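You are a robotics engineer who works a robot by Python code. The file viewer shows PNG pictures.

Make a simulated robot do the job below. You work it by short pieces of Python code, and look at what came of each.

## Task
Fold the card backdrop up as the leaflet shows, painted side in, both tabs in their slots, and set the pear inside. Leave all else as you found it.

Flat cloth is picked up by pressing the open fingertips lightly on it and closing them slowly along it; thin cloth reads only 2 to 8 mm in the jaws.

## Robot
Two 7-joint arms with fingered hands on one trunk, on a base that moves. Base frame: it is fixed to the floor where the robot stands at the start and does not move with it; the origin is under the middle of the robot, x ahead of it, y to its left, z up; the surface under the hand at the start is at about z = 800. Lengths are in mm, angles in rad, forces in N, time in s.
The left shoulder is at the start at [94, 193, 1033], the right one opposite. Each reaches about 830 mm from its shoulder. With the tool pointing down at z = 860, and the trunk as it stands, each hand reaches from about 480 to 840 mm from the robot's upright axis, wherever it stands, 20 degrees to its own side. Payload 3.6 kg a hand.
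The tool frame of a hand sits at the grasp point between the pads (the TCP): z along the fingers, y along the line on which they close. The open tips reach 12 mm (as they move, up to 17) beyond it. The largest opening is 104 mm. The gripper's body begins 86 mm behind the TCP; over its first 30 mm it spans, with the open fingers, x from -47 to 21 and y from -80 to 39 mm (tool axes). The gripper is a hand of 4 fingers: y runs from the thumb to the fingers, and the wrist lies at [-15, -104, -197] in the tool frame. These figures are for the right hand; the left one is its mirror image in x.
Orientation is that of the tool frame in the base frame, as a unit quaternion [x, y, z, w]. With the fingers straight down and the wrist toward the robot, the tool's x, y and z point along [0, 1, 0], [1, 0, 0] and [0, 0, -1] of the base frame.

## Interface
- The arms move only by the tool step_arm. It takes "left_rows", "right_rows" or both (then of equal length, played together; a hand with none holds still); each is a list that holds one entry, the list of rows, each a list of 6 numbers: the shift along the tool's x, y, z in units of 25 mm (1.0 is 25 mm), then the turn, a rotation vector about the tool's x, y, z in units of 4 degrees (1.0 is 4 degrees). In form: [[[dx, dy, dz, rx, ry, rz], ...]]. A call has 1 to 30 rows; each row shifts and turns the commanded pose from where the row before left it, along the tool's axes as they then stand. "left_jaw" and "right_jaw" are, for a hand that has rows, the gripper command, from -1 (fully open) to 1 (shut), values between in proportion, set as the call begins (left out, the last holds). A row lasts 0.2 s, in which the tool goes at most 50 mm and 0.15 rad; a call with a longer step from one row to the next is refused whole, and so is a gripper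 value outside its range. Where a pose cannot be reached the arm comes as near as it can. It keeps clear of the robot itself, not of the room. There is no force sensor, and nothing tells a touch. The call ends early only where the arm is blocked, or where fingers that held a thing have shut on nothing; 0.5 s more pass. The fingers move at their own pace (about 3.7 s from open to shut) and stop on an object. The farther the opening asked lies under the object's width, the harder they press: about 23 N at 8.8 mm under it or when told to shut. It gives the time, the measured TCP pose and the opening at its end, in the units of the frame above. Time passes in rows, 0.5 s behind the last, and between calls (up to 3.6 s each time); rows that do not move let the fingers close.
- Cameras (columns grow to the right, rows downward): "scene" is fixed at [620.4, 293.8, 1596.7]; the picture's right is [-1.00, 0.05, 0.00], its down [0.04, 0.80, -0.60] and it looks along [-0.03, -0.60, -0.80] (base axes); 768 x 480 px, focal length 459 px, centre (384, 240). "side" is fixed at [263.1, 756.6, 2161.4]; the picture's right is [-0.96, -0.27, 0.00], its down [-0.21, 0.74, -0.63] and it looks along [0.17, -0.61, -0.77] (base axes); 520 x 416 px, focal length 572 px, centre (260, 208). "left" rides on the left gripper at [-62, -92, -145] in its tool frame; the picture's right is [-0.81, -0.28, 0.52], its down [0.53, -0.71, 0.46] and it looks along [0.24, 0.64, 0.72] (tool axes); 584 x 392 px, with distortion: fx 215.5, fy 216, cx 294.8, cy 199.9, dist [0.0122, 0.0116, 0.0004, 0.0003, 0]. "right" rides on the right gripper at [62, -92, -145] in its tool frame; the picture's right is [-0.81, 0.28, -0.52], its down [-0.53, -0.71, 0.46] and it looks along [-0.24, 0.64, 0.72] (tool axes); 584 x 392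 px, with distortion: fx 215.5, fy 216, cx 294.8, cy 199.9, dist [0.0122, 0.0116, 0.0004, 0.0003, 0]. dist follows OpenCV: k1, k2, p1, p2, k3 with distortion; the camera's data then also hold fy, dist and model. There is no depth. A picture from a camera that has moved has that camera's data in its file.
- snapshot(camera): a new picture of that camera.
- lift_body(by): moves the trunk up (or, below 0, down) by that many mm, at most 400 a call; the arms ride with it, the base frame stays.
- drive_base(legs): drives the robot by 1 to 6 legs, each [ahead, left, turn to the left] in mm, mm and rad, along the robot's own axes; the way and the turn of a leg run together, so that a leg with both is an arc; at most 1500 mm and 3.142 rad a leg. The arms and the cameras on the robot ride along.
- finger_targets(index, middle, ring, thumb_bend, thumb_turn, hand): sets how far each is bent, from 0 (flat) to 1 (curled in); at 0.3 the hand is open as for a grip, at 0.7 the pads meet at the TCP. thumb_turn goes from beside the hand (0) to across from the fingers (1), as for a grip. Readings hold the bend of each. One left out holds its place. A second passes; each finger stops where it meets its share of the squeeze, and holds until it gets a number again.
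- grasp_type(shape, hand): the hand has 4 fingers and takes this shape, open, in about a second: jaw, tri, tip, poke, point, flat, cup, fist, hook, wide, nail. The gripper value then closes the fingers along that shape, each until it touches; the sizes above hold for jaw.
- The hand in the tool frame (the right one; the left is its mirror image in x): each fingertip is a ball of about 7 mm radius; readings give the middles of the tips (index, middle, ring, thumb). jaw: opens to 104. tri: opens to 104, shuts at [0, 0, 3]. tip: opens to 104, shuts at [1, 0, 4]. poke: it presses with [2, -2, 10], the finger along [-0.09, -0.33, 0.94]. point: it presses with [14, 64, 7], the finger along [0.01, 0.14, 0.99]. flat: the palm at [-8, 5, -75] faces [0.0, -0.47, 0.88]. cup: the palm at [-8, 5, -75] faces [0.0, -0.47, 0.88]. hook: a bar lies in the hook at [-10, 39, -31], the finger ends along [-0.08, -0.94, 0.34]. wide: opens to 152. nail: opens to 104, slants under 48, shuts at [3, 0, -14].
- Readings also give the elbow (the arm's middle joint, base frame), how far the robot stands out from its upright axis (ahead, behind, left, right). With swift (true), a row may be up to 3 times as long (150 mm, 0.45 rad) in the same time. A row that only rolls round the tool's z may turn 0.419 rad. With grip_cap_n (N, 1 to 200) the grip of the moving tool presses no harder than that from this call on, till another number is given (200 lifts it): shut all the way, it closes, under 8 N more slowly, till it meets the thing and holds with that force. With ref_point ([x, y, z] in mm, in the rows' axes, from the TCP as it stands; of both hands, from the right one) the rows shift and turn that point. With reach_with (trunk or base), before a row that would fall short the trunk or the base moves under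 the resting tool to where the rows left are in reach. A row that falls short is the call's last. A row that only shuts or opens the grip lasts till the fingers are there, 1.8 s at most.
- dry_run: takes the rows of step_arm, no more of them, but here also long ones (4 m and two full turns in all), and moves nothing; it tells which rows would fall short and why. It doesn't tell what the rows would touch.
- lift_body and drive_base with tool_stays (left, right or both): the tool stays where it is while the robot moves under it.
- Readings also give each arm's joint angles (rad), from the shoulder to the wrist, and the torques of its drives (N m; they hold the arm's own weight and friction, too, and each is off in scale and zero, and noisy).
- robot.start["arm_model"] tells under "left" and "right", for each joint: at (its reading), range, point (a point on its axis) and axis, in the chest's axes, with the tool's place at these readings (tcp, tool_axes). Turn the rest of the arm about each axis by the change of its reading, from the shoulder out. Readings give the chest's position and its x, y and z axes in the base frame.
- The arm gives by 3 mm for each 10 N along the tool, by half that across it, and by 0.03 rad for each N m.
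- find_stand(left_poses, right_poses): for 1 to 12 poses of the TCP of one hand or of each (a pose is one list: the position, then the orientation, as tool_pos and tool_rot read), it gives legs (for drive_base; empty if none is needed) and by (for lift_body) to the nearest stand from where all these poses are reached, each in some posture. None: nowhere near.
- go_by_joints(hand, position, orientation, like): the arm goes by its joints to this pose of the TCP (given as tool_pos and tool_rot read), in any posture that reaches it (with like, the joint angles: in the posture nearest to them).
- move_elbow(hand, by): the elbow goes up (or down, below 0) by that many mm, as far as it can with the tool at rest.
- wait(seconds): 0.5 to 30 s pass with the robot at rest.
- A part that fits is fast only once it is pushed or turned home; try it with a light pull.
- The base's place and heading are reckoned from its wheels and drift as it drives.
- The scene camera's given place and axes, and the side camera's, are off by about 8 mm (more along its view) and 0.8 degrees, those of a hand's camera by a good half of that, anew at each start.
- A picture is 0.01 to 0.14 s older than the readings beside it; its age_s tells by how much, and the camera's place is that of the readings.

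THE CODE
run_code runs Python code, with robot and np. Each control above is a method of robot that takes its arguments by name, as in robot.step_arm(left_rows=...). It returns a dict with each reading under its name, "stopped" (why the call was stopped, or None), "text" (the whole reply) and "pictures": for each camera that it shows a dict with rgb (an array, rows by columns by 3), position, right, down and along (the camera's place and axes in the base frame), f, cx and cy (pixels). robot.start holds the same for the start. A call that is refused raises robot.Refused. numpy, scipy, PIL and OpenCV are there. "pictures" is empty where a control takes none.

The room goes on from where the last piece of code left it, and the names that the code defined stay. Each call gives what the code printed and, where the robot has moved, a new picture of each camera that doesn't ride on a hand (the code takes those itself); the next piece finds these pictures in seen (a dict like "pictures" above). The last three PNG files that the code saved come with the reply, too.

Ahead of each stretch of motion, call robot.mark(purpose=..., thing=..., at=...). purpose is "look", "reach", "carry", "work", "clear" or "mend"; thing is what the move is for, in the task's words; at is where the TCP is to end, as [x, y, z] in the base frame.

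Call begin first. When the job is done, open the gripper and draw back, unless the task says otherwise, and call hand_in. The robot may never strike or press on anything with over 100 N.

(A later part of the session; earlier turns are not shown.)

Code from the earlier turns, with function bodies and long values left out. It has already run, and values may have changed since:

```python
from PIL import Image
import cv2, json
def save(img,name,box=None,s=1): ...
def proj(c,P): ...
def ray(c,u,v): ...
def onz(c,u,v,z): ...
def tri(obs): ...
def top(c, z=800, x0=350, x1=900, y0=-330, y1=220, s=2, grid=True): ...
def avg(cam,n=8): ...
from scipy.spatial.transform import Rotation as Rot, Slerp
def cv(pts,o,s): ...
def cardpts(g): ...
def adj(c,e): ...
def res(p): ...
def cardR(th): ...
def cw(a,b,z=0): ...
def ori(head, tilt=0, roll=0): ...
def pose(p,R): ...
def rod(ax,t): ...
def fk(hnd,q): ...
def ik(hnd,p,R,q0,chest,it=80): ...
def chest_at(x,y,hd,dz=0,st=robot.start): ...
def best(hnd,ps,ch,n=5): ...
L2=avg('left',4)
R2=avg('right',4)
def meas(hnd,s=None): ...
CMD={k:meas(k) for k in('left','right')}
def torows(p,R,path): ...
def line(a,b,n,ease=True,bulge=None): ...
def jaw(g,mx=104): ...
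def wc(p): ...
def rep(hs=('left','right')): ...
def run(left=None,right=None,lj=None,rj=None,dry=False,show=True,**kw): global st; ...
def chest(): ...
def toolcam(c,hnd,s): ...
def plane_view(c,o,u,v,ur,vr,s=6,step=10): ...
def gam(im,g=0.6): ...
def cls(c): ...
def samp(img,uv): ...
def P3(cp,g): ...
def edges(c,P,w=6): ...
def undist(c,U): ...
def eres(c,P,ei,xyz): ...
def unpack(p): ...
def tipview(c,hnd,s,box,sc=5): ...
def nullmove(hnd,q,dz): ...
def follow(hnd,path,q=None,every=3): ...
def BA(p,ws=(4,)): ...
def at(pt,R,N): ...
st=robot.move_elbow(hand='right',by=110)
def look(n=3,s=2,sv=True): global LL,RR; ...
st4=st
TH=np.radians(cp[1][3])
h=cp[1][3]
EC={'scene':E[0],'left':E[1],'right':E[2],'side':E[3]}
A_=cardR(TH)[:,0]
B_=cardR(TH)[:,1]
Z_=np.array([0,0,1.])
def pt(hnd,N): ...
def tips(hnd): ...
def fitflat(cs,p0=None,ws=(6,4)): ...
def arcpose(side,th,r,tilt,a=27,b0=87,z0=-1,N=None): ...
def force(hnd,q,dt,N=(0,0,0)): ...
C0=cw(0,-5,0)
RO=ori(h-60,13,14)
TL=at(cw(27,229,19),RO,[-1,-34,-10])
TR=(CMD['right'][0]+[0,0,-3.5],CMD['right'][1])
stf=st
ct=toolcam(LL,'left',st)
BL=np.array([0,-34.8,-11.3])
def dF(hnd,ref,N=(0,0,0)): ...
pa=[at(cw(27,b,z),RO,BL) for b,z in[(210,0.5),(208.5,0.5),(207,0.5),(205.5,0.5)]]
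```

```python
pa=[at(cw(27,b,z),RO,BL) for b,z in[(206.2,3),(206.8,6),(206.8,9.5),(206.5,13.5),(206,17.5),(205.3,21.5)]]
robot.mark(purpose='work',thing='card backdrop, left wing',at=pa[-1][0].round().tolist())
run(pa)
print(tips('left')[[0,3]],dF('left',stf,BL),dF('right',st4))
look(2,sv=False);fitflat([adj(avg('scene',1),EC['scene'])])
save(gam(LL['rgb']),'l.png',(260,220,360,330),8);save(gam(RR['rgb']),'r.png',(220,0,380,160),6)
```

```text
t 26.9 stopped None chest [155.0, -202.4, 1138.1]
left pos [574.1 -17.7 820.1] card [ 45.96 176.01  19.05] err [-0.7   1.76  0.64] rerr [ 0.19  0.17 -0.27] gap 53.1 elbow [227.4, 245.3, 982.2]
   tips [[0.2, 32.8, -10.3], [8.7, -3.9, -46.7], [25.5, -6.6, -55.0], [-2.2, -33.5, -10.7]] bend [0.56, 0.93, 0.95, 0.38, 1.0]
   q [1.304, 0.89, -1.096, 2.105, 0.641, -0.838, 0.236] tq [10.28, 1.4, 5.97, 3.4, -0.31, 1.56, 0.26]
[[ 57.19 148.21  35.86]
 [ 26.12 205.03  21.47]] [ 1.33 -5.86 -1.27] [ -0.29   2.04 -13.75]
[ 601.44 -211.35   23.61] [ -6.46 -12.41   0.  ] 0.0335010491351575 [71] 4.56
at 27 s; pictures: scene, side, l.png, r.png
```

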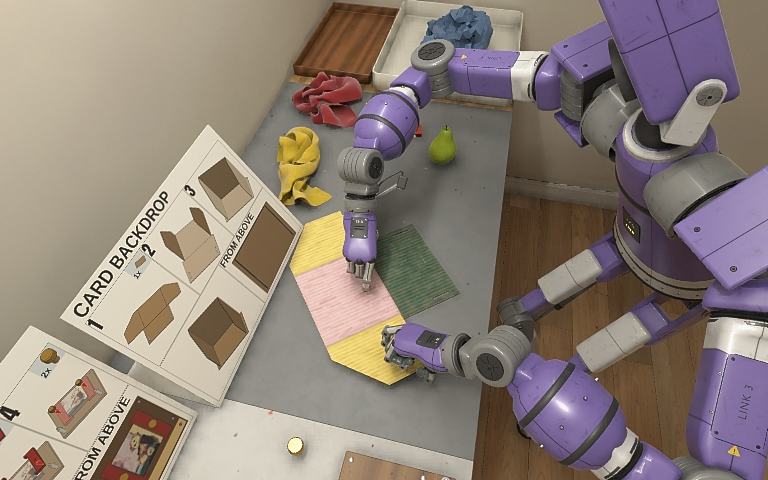

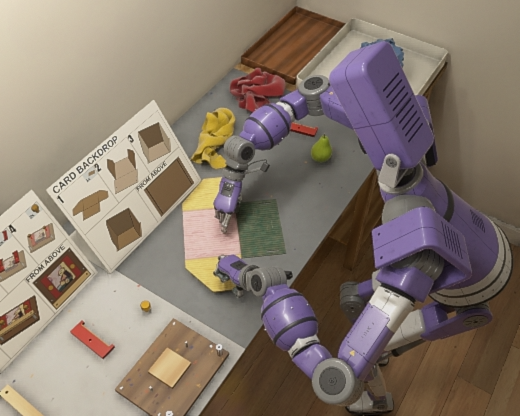

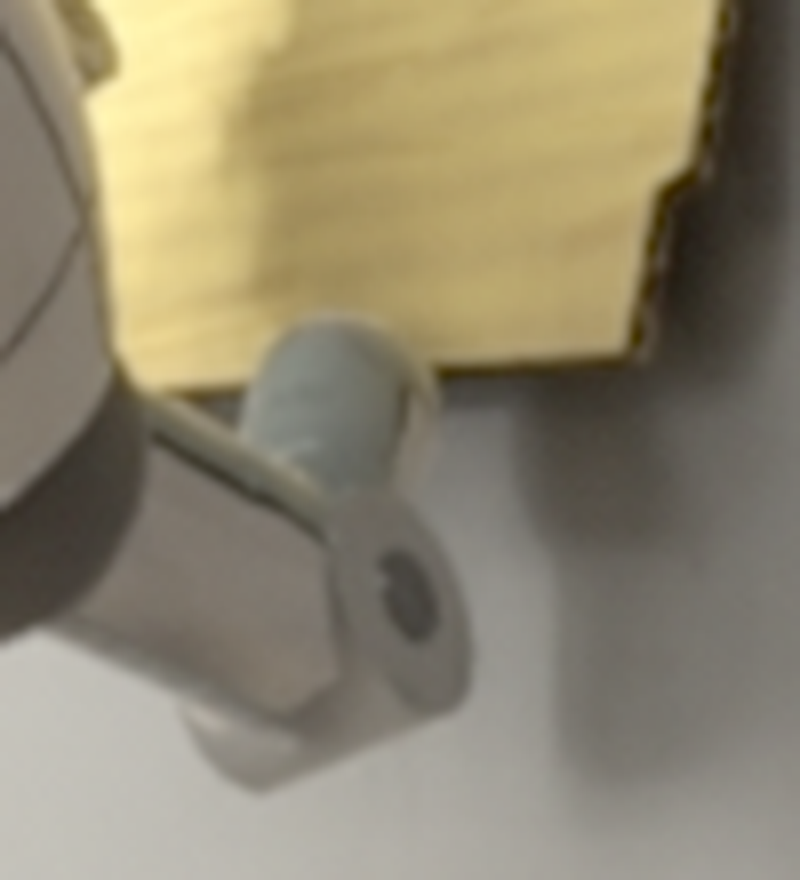

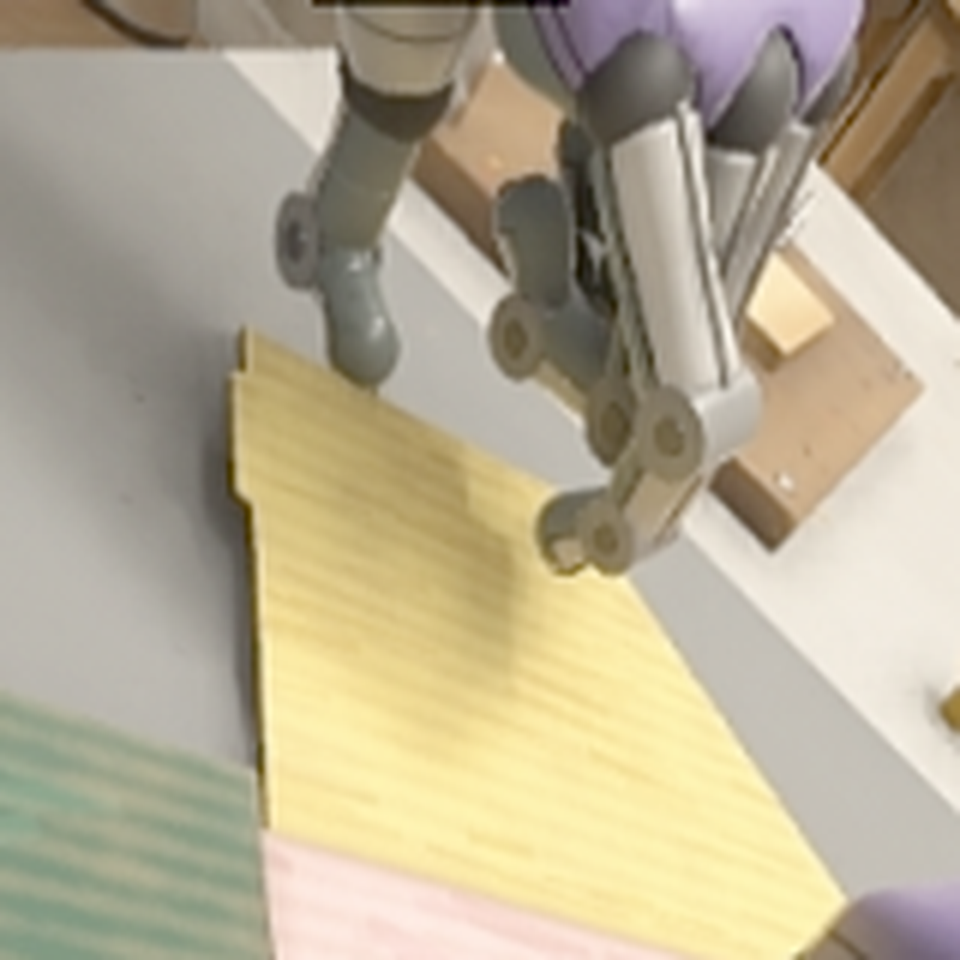

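```python
NC=BL+RO.inv().apply(-5.5*B_-9.5*Z_)
ths=np.array([8,11,15,20,25,31,37,43,49,54,58,60.])
pa=[]
for t in ths:
    u=(t-6)/54;r=125.3-6*min(1,u*1.3)
    pa.append(at(cw(27-2*u,75+r*np.cos(np.radians(t)),r*np.sin(np.radians(t))-1),Rot.from_rotvec(A_*np.radians(18*u))*RO,NC))
robot.mark(purpose='work',thing='card backdrop, left wing',at=pa[-1][0].round().tolist())
run(pa)
print(tips('left')[[0,3]],dF('left',stf,BL),dF('right',st4))
look(2);fitflat([adj(avg('scene',1),EC['scene'])],np.r_[601.4,-213,23.6])
```

```text
t 29.8 stopped None chest [156.0, -203.1, 1137.1]
left pos [598.4 -80.2 903.4] card [ 43.22 109.01 102.35] err [-0.92  0.43  1.87] rerr [ 0.08 -0.18 -0.01] gap 52.9 elbow [353.4, 175.6, 1016.2]
   tips [[0.2, 32.8, -10.3], [8.7, -3.9, -46.7], [25.5, -6.6, -55.0], [0.7, -34.4, -10.4]] bend [0.56, 0.93, 0.95, 0.38, 1.0]
   q [1.676, 0.513, -1.175, 2.033, 0.744, -1.463, 0.26] tq [11.12, -1.18, 5.38, 0.79, 0.03, 0.94, 0.38]
[[ 54.53  77.44 109.95]
 [ 25.35 137.82 114.27]] [-1.07 -2.67 -1.84] [ -4.58  -2.04 -11.98]
[ 601.44 -212.77   23.46] [ -7.03 -13.7    0.  ] -0.11899199510289904 [43] 1.5
at 30 s; pictures: scene, side, l.png, r.png
```

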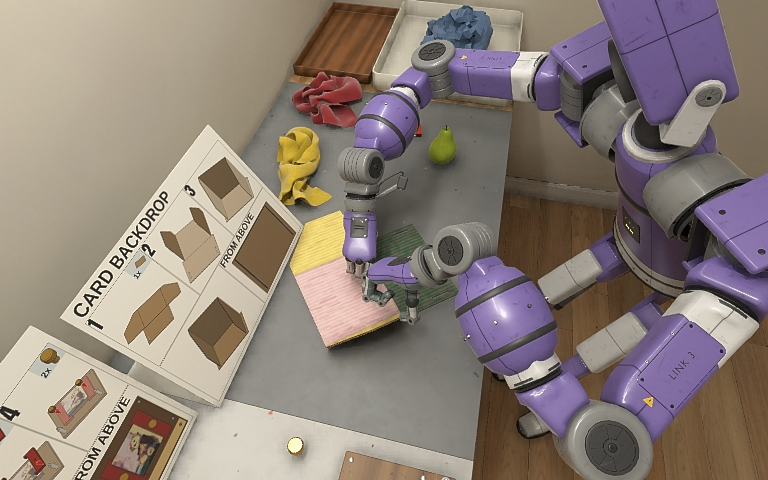

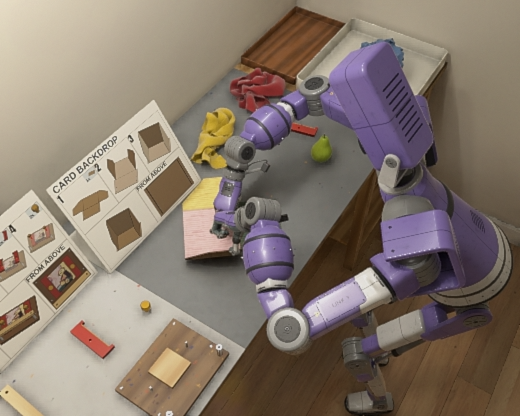

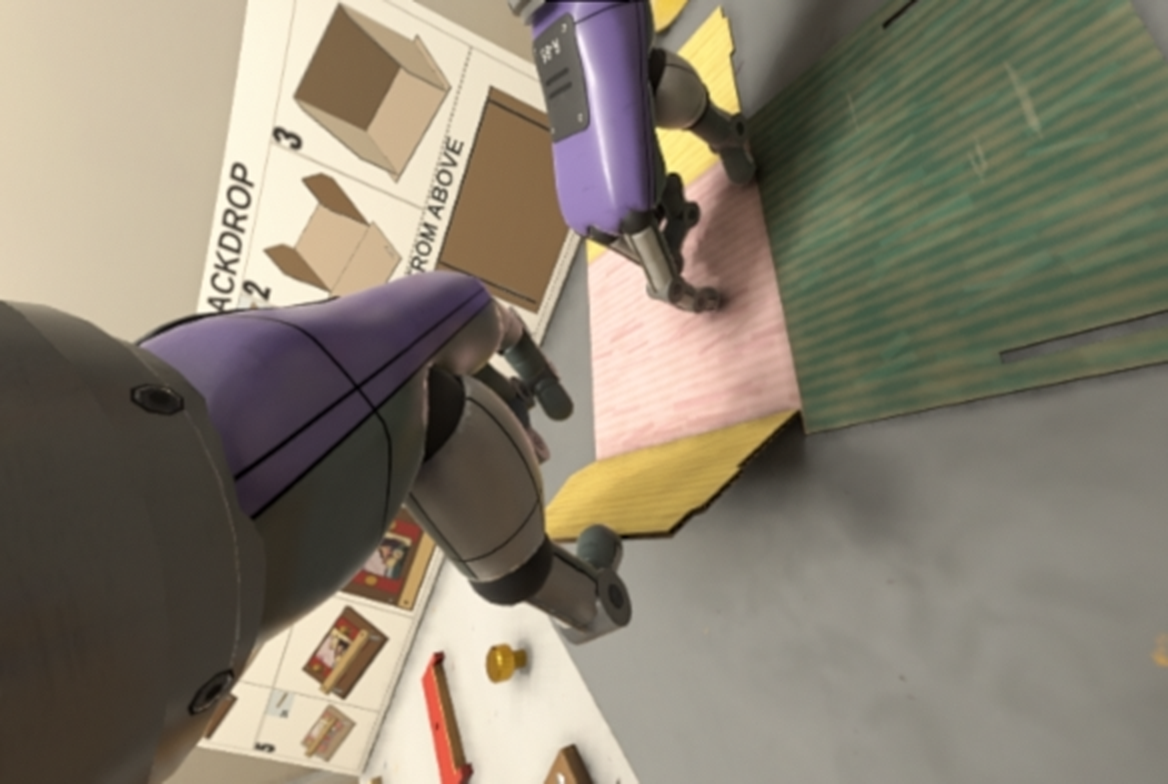

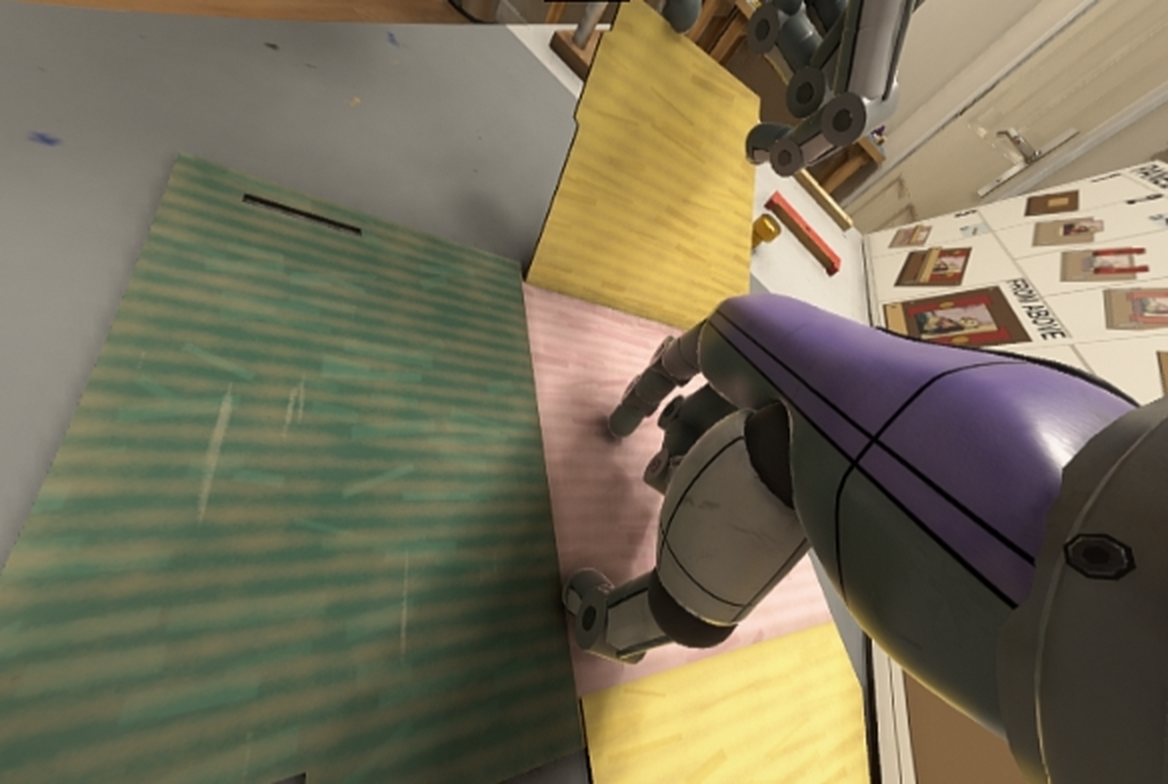

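```python
def pl_(t,r,rho,a=25,b0=74): return at(cw(a,b0+r*np.cos(np.radians(t)),r*np.sin(np.radians(t))-1),Rot.from_rotvec(A_*np.radians(rho))*RO,NC)
pa=[pl_(*x) for x in[(63,119.6,16),(68,119.8,12),(74,120,7),(80,120,2),(86,120,-3),(91,119,-7),(95,115,-10),(98,109,-12),(100,104,-12)]]
pb=[pl_(*x) for x in[(102,102,-12),(104,101,-12),(106,100,-12),(108,100,-12),(109,100,-12)]]
robot.mark(purpose='work',thing='card backdrop, left wing',at=pb[-1][0].round().tolist())
run(pa,show=False);La=adj(avg('left',1),EC['left'])
run(pb,lj=jaw(22))
print(tips('left')[[0,3]],dF('left',stf,BL),dF('right',st4))
look(2);save(La['rgb'],'a.png')
```

```text
t 34.4 stopped None chest [156.2, -203.5, 1137.1]
left pos [ 634.2 -164.3  907.5] card [ 42.39  17.61 106.45] err [-1.36 -0.64  1.29] rerr [-0.2   0.06 -0.18] gap 28.2 elbow [333.9, 154.6, 957.4]
   tips [[-3.0, 18.4, -15.2], [9.4, -3.8, -50.2], [25.4, -7.0, -58.4], [-1.4, -24.3, -16.5]] bend [0.72, 0.95, 0.97, 0.5, 1.0]
   q [1.438, 0.461, -1.059, 1.998, 0.531, -1.011, 0.426] tq [11.68, 0.06, 5.65, 2.71, -0.48, 0.98, 0.17]
[[ 43.17   5.38 127.15]
 [ 25.38  41.03 111.64]] [ 0.35 -3.15 -0.12] [ -3.33  -1.61 -12.81]
at 35 s; pictures: scene, side, l.png, r.png, a.png
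```

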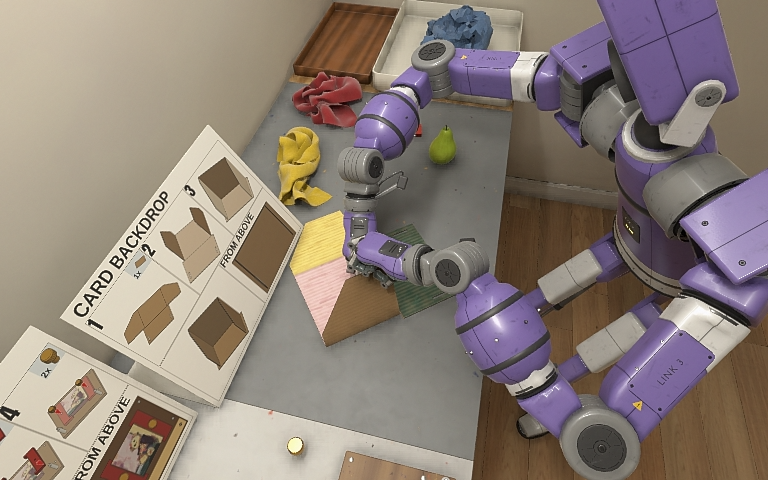

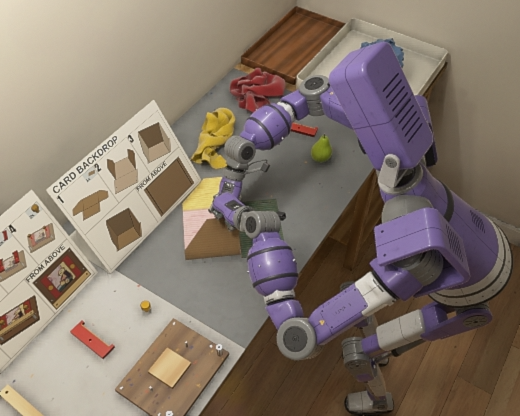

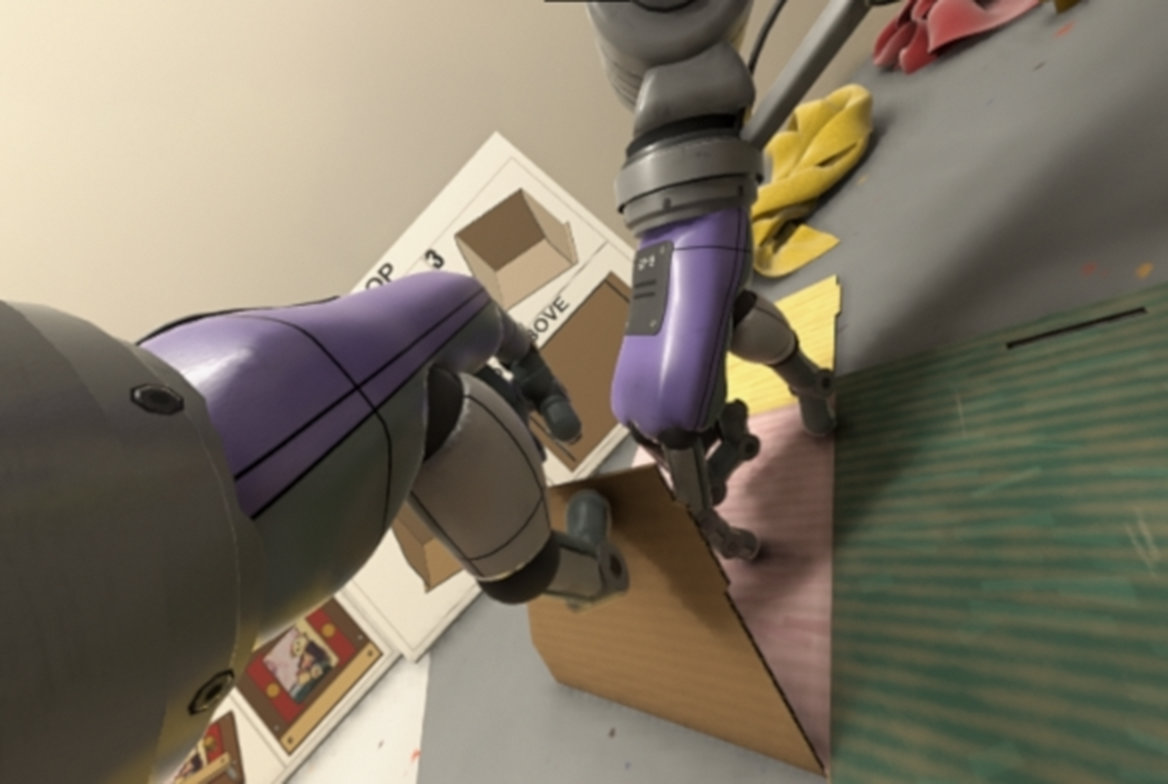

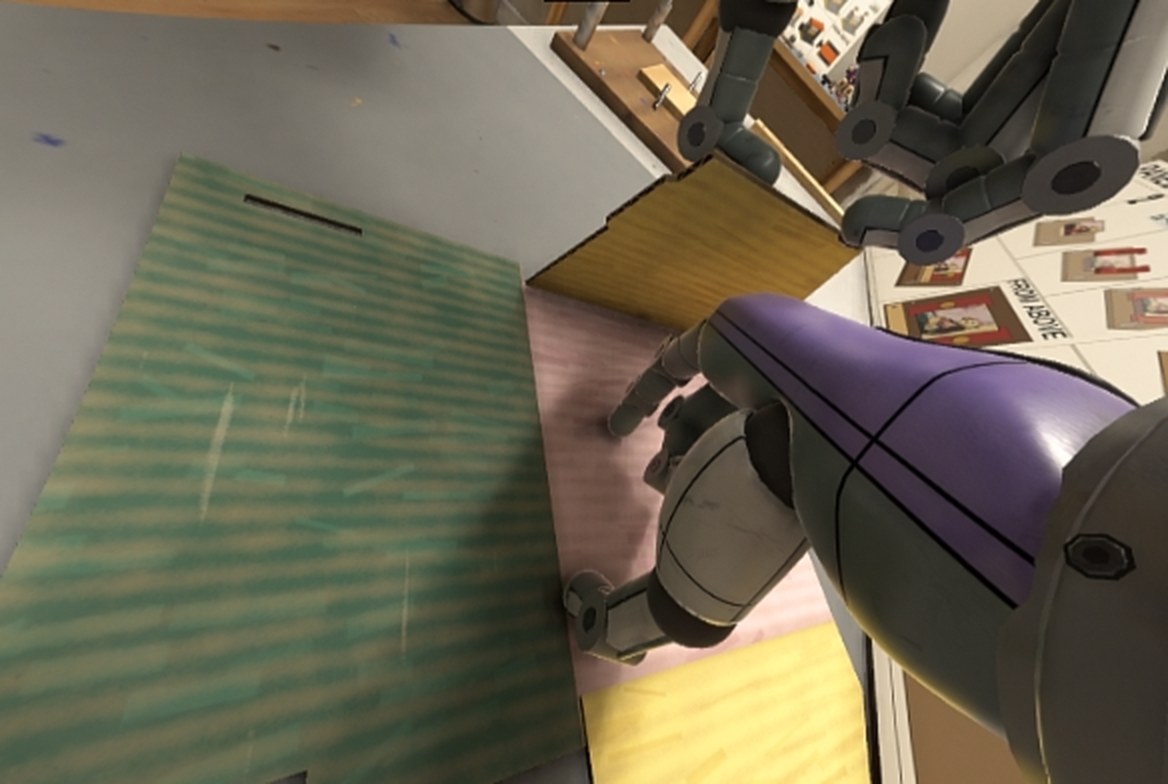

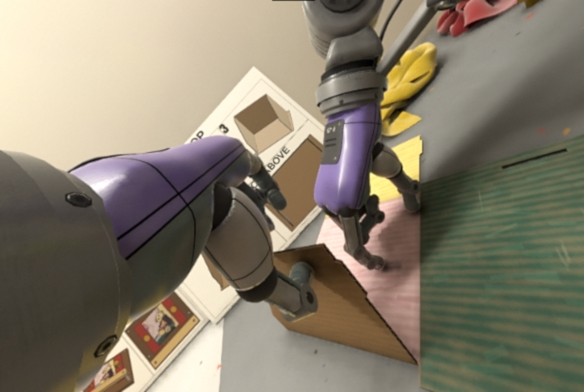

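```python
Wd,Hh_,Dd,h2_,t1_,Fw_,Fd_=88.5,161,126,89,31.8,103.3,131
def model(a0,b0,yaw,wl,wr,bk,z0=0,pitch=0,roll=0):
    T=lambda P:(np.array(P,float)@(cardR(np.radians(yaw))@Rot.from_euler('yx',[pitch,roll],degrees=True).as_matrix()).T+[a0,b0,z0])@cardR(TH).T+C0
    Rb=Rot.from_euler('y',-bk,degrees=True);M={}
    M['floor']=T([(0,Fw_,0),(-Fd_,Fw_,0),(-Fd_,-Fw_,0),(0,-Fw_,0)])
    M['back']=T(Rb.apply([(0,Wd,0),(Hh_,Wd,0),(Hh_,-Wd,0),(0,-Wd,0)]))
    w=np.array([(2,0),(2,76.5),(-1.3,76.5),(-1.3,110),(2,110),(2,Dd),(h2_,Dd),(Hh_,t1_),(Hh_,0)])
    for n,s,an in(('L',1,wl),('R',-1,wr)):
        c_,s_=np.cos(np.radians(an)),np.sin(np.radians(an))
        for nm,o in(('i',0),('o',2.5)):
            M[n+nm]=T(Rb.apply(np.c_[w[:,0],s*(Wd+w[:,1]*c_+o*s_),w[:,1]*s_-o*c_]))
        M['slot'+n]=T([(-74,s*87.4,0),(-112.3,s*87.4,0),(-112.3,s*92.4,0),(-74,s*92.4,0)])
    return M
def overlay(c,M,sc=2,box=None,skip=()):
    Hh,Ww=c['rgb'].shape[:2];box=box or(0,0,Ww,Hh)
    im=np.array(Image.fromarray(gam(c['rgb'],.8)).crop(box).resize((int((box[2]-box[0])*sc),int((box[3]-box[1])*sc)),Image.LANCZOS))
    for k,P in M.items():
        if k in skip: continue
        for i in range(len(P)):
            Q=P[i]+np.linspace(0,1,12)[:,None]*(P[(i+1)%len(P)]-P[i]);d=Q-c['position'];Q=Q[(d@c['along'])>0.35*np.linalg.norm(d,axis=1)]
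            if len(Q)>1: cv2.polylines(im,[((proj(c,Q)+.5-box[:2])*sc).astype(np.int32)],False,(0,0,255) if k[-1]=='o' else(255,0,0),1)
    return im
pa=[pl_(*x) for x in[(107,100,-11),(102,100,-8),(96,100,-4),(89,100,0),(82,100,3),(77,100,5),(75,100,6)]]
robot.mark(purpose='work',thing='card backdrop, left wing',at=pa[-1][0].round().tolist())
run(pa)
print(tips('left')[[0,3]])
look(2,sv=False)
M=model(-5,-15,0,85,0,0);save(overlay(LL,M),'l.png');save(overlay(RR,M),'r.png')
```

```text
t 36.4 stopped None chest [156.3, -203.4, 1136.9]
left pos [ 612.8 -112.8  900.8] card [43.38 73.37 99.75] err [-0.35 -0.48  0.47] rerr [ 0.16 -0.21 -0.25] gap 22.6 elbow [342.2, 173.3, 995.4]
   tips [[-2.7, 18.9, -14.2], [9.4, -3.9, -47.2], [25.5, -6.9, -55.7], [-3.1, -19.9, -14.5]] bend [0.72, 0.93, 0.95, 0.5, 1.0]
   q [1.592, 0.513, -1.138, 2.035, 0.67, -1.279, 0.33] tq [12.13, 0.71, 6.43, 1.96, -0.44, 0.62, 0.1]
[[ 44.78  54.99 114.8 ]
 [ 27.45  89.38 110.04]]
at 36 s; pictures: scene, side, l.png, r.png
```

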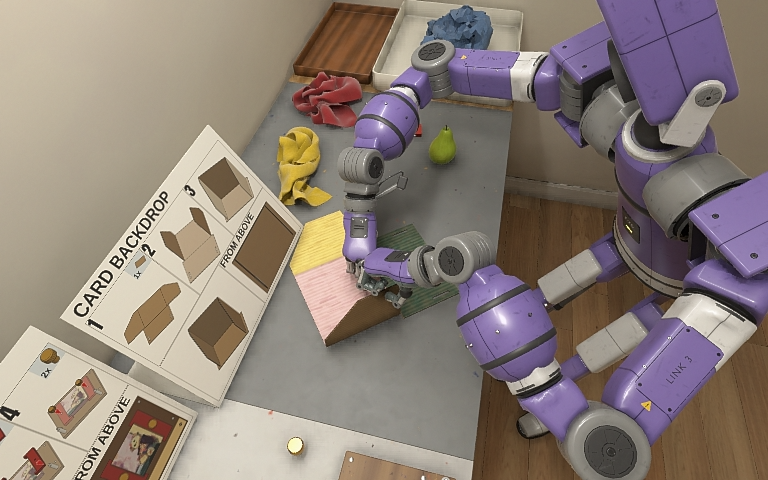

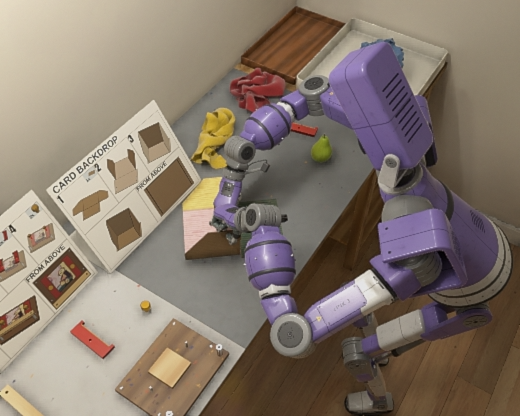

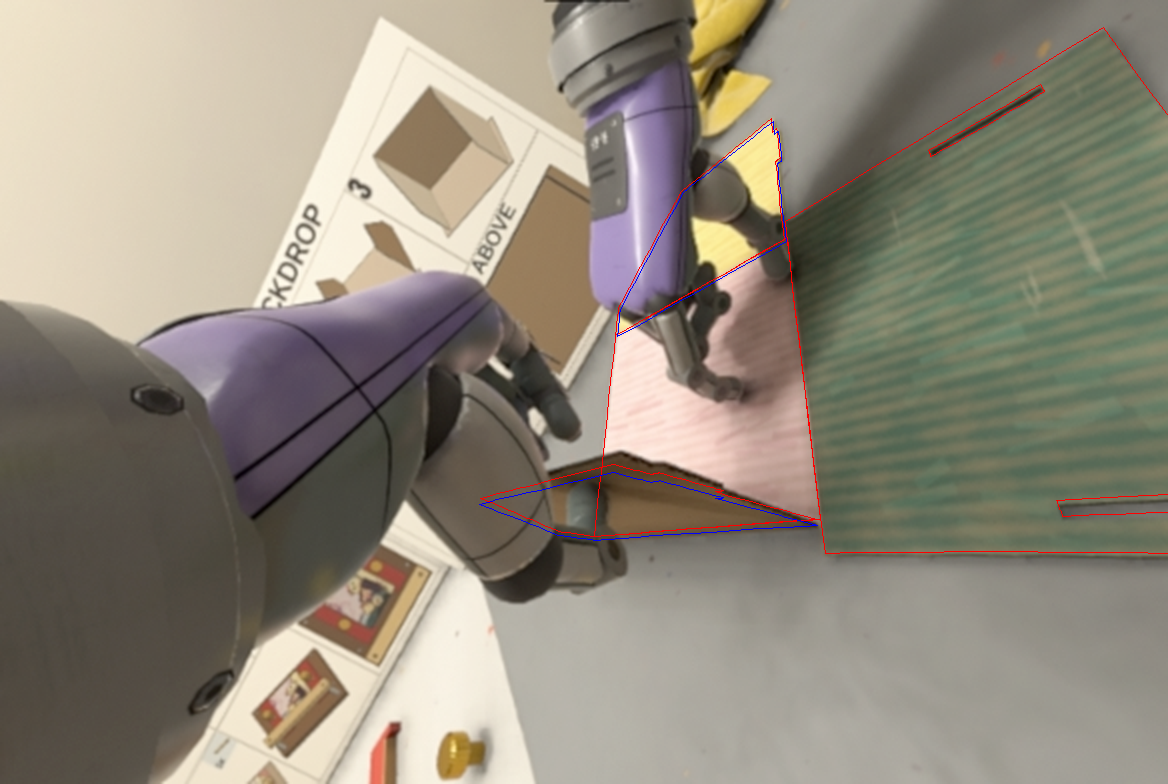

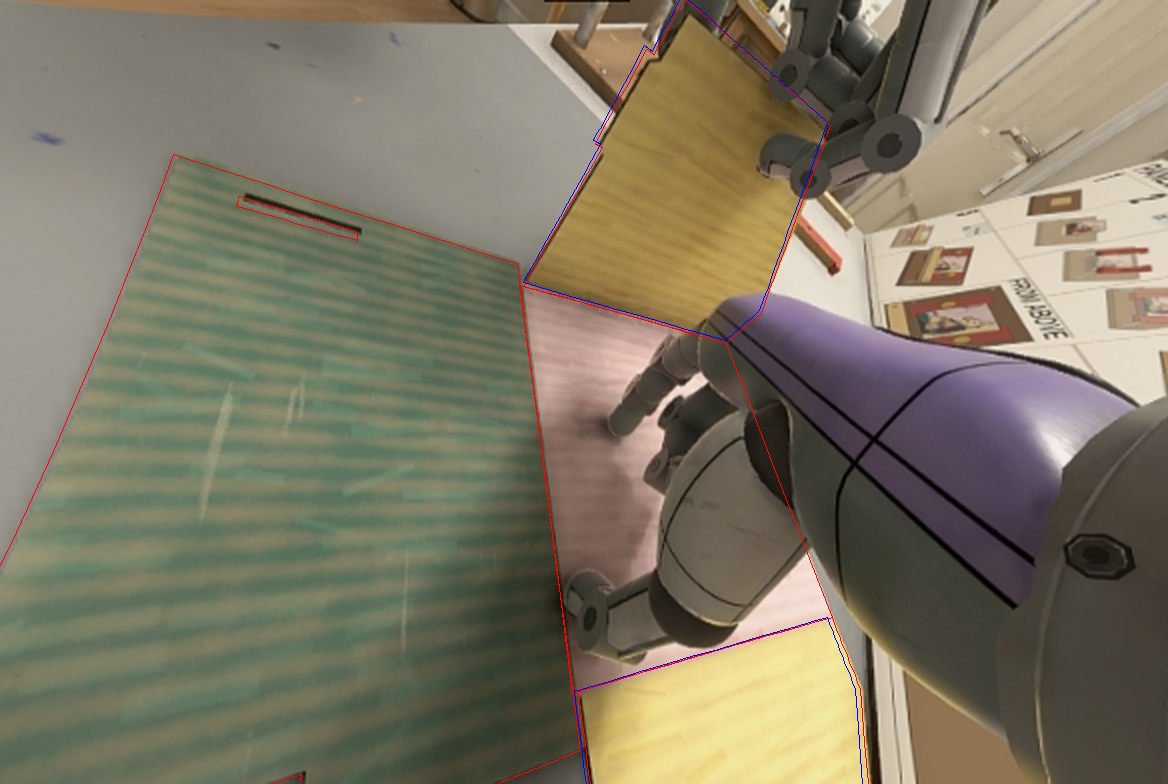

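```python
from scipy.interpolate import PchipInterpolator
from scipy.spatial.transform import RotationSpline
def spline(ws,ns):
    ts=np.r_[0,np.cumsum(ns)];P=np.array([w[0] for w in ws]);R0_=ws[0][1]
    V=np.array([(R0_.inv()*w[1]).as_rotvec() for w in ws])
    t2=np.r_[-1,ts,ts[-1]+1];f=PchipInterpolator(t2,np.c_[np.r_[P[:1],P,P[-1:]],np.r_[V[:1],V,V[-1:]]])
    return [(x[:3],R0_*Rot.from_rotvec(x[3:])) for x in f(np.arange(1,ts[-1]+1))]
C0=cw(-5,-15.3,0)
ROr=ori(h+60,13,-14);BR=np.array([0,-34.8,-11.3])
pl=spline([CMD['left'],(cw(42,88,140),ori(h-55,4,10)),(cw(-14,46,125),ori(h-42)),(cw(-18,37,22),ori(h-40))],[4,5,7])
pr=spline([CMD['right'],(cw(18,-40,36),ori(h+60,2,-2)),at(cw(27,-215,42),ROr,BR),at(cw(27,-229,21),ROr,BR)],[4,8,4])
follow('left',pl,every=4);follow('right',pr,every=4);run(pl,pr,dry=True)
```

```text
left 3 [ 1.68  0.45 -1.06  2.    0.81 -1.46  0.46] 0.0 0.51 elbow [ 365.  161. 1017.] wrist [ 497.  -70. 1130.]
left 7 [ 1.65  0.3  -1.08  2.02  0.76 -1.63  0.8 ] 0.0 0.37 elbow [ 383.  120. 1002.] wrist [ 481. -122. 1128.]
left 11 [ 1.56  0.29 -1.16  2.    0.63 -1.58  0.86] 0.0 0.43 elbow [373. 111. 975.] wrist [ 477. -138. 1078.]
left 15 [ 1.46  0.3  -1.24  1.94  0.51 -1.46  0.88] 0.0 0.54 elbow [355. 110. 949.] wrist [ 477. -143. 1020.]
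right 3 [ 1.79  0.99 -1.45  1.77  1.71 -0.85 -0.6 ] 0.0 0.75 elbow [ 457. -581. 1069.] wrist [ 632. -354. 1031.]
right 7 [ 1.7   1.11 -1.35  1.65  1.92 -0.78 -1.02] 0.0 0.86 elbow [ 429. -610. 1066.] wrist [ 653. -432. 1020.]
right 11 [ 1.6   1.15 -1.24  1.44  2.18 -0.84 -1.43] 0.0 0.68 elbow [ 416. -620. 1060.] wrist [ 677. -506. 1007.]
right 15 [ 1.55  1.13 -1.22  1.36  2.22 -0.85 -1.53] 0.0 0.64 elbow [ 418. -616. 1051.] wrist [ 683. -519.  986.]
every row is in reach
left fingertips at the last pose, as now bent (base frame): [[589.0, -194.0, 838.0], [570.0, -177.0, 871.0], [572.0, -161.0, 879.0], [553.0, -184.0, 839.0]]
right fingertips at the last pose, as now bent (base frame): [[729.0, -337.0, 827.0], [723.0, -390.0, 865.0], [736.0, -397.0, 876.0], [729.0, -414.0, 814.0]]
at 36 s; pictures: scene, side
```

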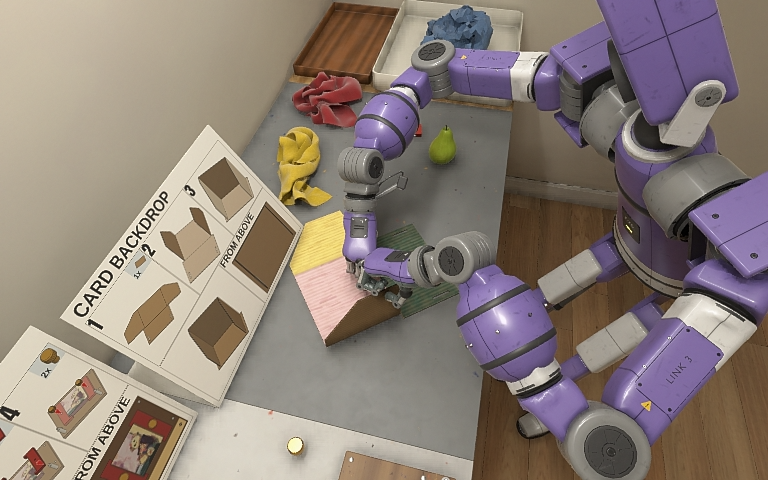

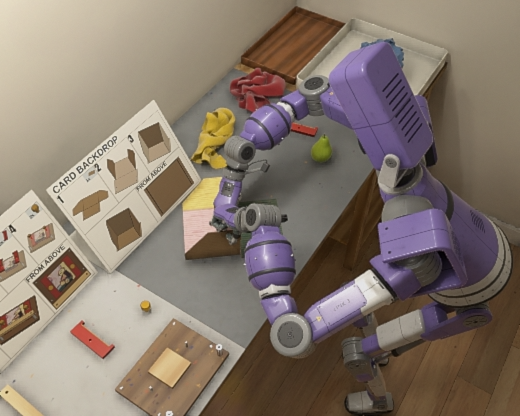

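```python
Sn=adj(avg('scene',3),EC['scene'])
ims=[plane_view(c,C0-[0,0,2],B_,A_,(-330,-150),(-60,160),3.3) for c in(Sn,adj(L2,EC['left']),adj(R2,EC['right']))]
save(np.hstack(ims),'a.png')
```

```text
at 36 s; pictures: a.png
```

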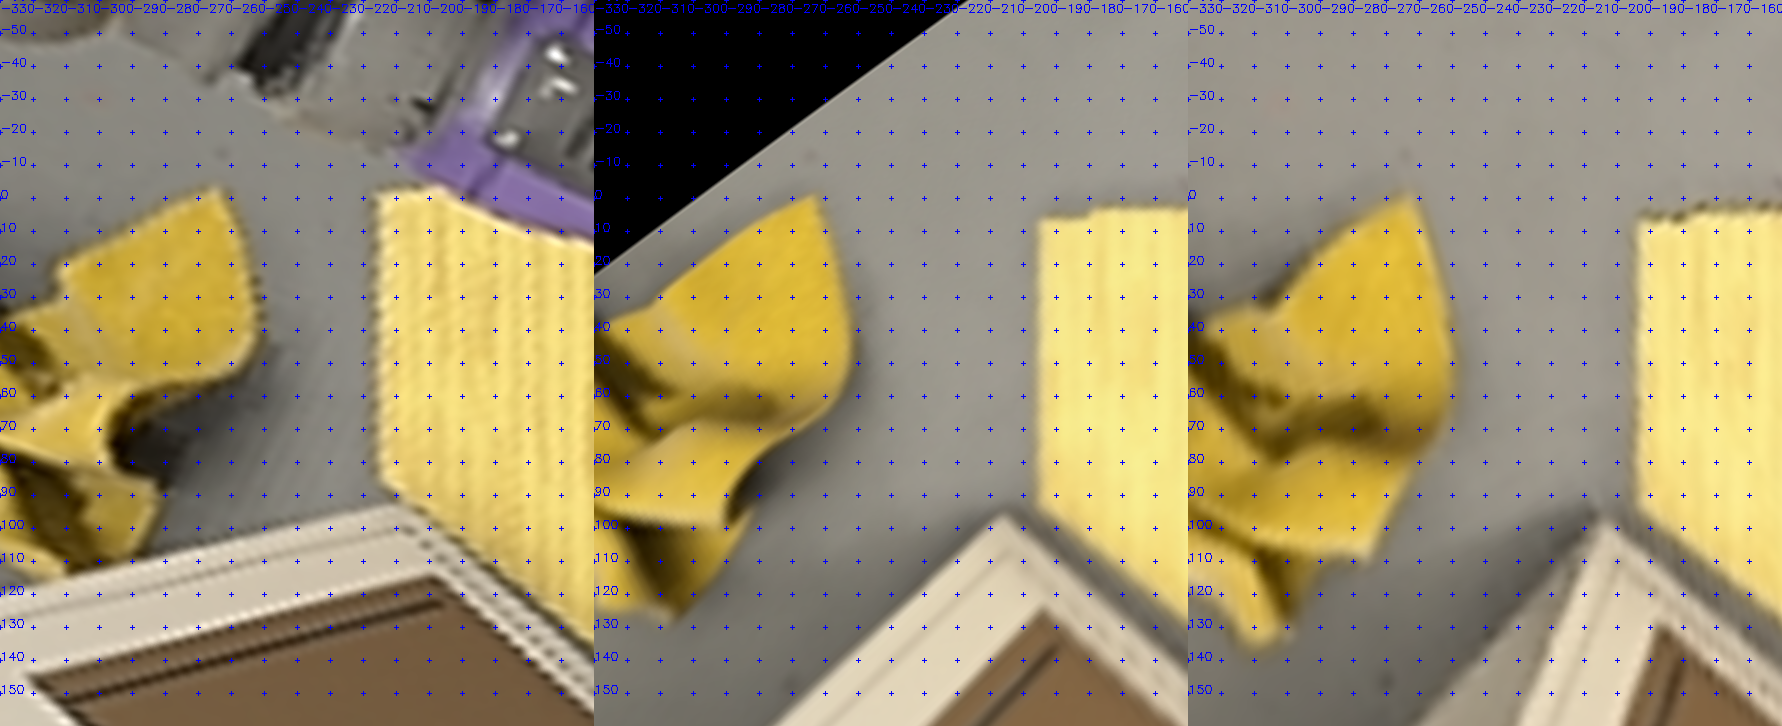

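```python
robot.mark(purpose='reach',thing='card backdrop, right wing',at=pr[-1][0].round().tolist())
run(pl,pr,lj=-1,rj=jaw(53));stf=st
print(tips('left')[[0,3]],tips('right')[[0,3]])
look(3,sv=False);fitflat([LL]);fitflat([RR]);Sn=adj(avg('scene',2),EC['scene']);pS=fitflat([Sn])
M=model(0,0,0,89,0,0);save(overlay(LL,M),'l.png');save(overlay(RR,M),'r.png');save(overlay(Sn,model(-1.7,1,-.16,89,0,0),5,(280,200,480,400)),'a.png')
```

```text
t 40.7 stopped None chest [157.2, -203.1, 1136.4]
left pos [ 571.2 -188.5  823.7] card [-20.03  35.93  22.65] err [-1.43 -1.79  0.65] rerr [-0.07  0.09 -0.  ] gap 93.8 elbow [357.0, 111.0, 945.6]
   tips [[0.4, 53.8, 3.9], [9.4, -3.9, -47.2], [25.5, -6.9, -55.7], [0.2, -60.2, 1.1]] bend [0.33, 0.93, 0.95, 0.35, 0.97]
   q [1.454, 0.295, -1.225, 1.946, 0.504, -1.473, 0.869] tq [10.99, -0.56, 5.34, 2.79, -0.59, 0.5, 0.14]
right pos [ 724.8 -377.5  819.7] card [  45.14 -198.73   18.65] err [-0.33 -1.14  0.74] rerr [-0.17  0.03  0.03] gap 53.5 elbow [417.5, -616.2, 1050.9]
   tips [[0.0, 33.8, -10.1], [-9.2, -3.3, -47.0], [-24.5, -6.6, -54.7], [-0.1, -33.8, -11.3]] bend [0.56, 0.93, 0.95, 0.38, 1.0]
   q [1.538, 1.119, -1.197, 1.354, 2.208, -0.866, -1.525] tq [11.72, 6.37, 6.32, 2.02, 0.78, 0.18, -0.12]
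[[ 21.43   1.66  18.69]
 [-66.02  74.78  21.62]] [[  56.82 -170.02   35.49]
 [  26.79 -229.09   22.09]]
Traceback (most recent call last):
  File "code34", line 5, in <module>
    look(3,sv=False);fitflat([LL]);fitflat([RR]);Sn=adj(avg('scene',2),EC['scene']);pS=fitflat([Sn])
                     ~~~~~~~^^^^^^
  File "code21", line 13, in fitflat
    o=edges(c,P3([p[0],p[1],C0[2],p[2]],G),w);OB.append((np.array([e for e,u in o],int),undist(c,[u for e,u in o])))
                                                                                        ~~~~~~^^^^^^^^^^^^^^^^^^^^
  File "code14", line 43, in undist
    K=np.array([[c['f'],0,c['cx']],[0,c['fy'],c['cy']],[0,0,1]]);xy=cv2.undistortPoints(U[:,None],K,np.array(c['dist']))[:,0]
                                                                    ~~~~~~~~~~~~~~~~~~~^^^^^^^^^^^^^^^^^^^^^^^^^^^^^^^^^
cv2.error: OpenCV(4.12.0) /io/opencv/modules/core/src/matrix_expressions.cpp:24: error: (-5:Bad argument) Matrix operand is an empty matrix. in function 'checkOperandsExist'
at 42 s; pictures: scene, side
```

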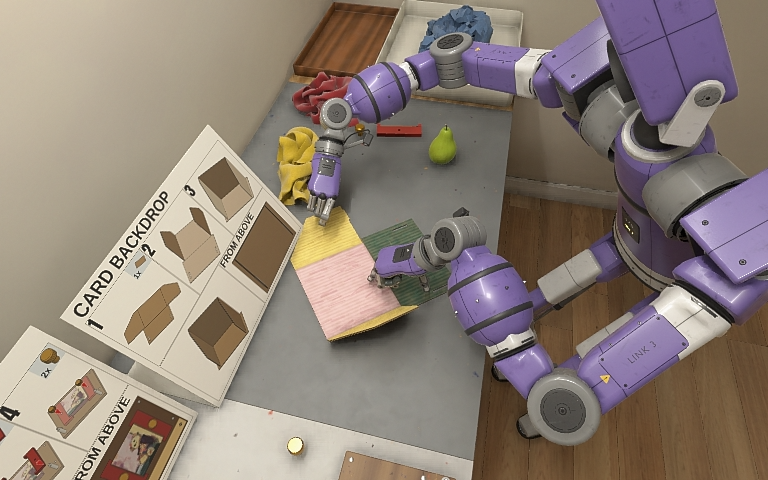

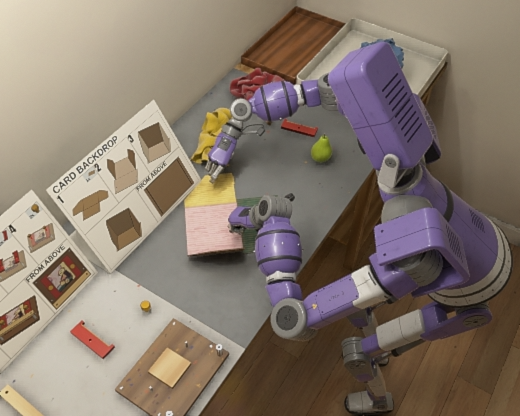

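```python
Sn=adj(avg('scene',3),EC['scene']);pS=fitflat([Sn],ws=(12,8,5,4))
d=wc([pS[0],pS[1],801])+[1.7,-1,0];print(d)
look(3,sv=False)
M=model(d[0],d[1],pS[2]-h+.16,55,0,0);save(overlay(LL,M),'l.png');save(overlay(RR,M),'r.png');save(overlay(Sn,model(d[0]-1.7,d[1]+1,pS[2]-h,55,0,0),5,(280,190,480,390)),'a.png')
st=robot.snapshot(camera='side');rep()
```

```text
[ 599.98 -227.56   23.76] [ -9.28 -11.38   0.  ] 0.1790729317487525 [51] 1.41
[ -7.58 -12.38  -0.05]
Traceback (most recent call last):
  File "code35", line 6, in <module>
    st=robot.snapshot(camera='side');rep()
                                     ~~~^^
  File "code11", line 22, in rep
    print('t',st['t'],'stopped',st['stopped'],'chest',st['chest position'])
              ~~^^^^^
KeyError: 't'
at 47 s; pictures: l.png, r.png, a.png
```

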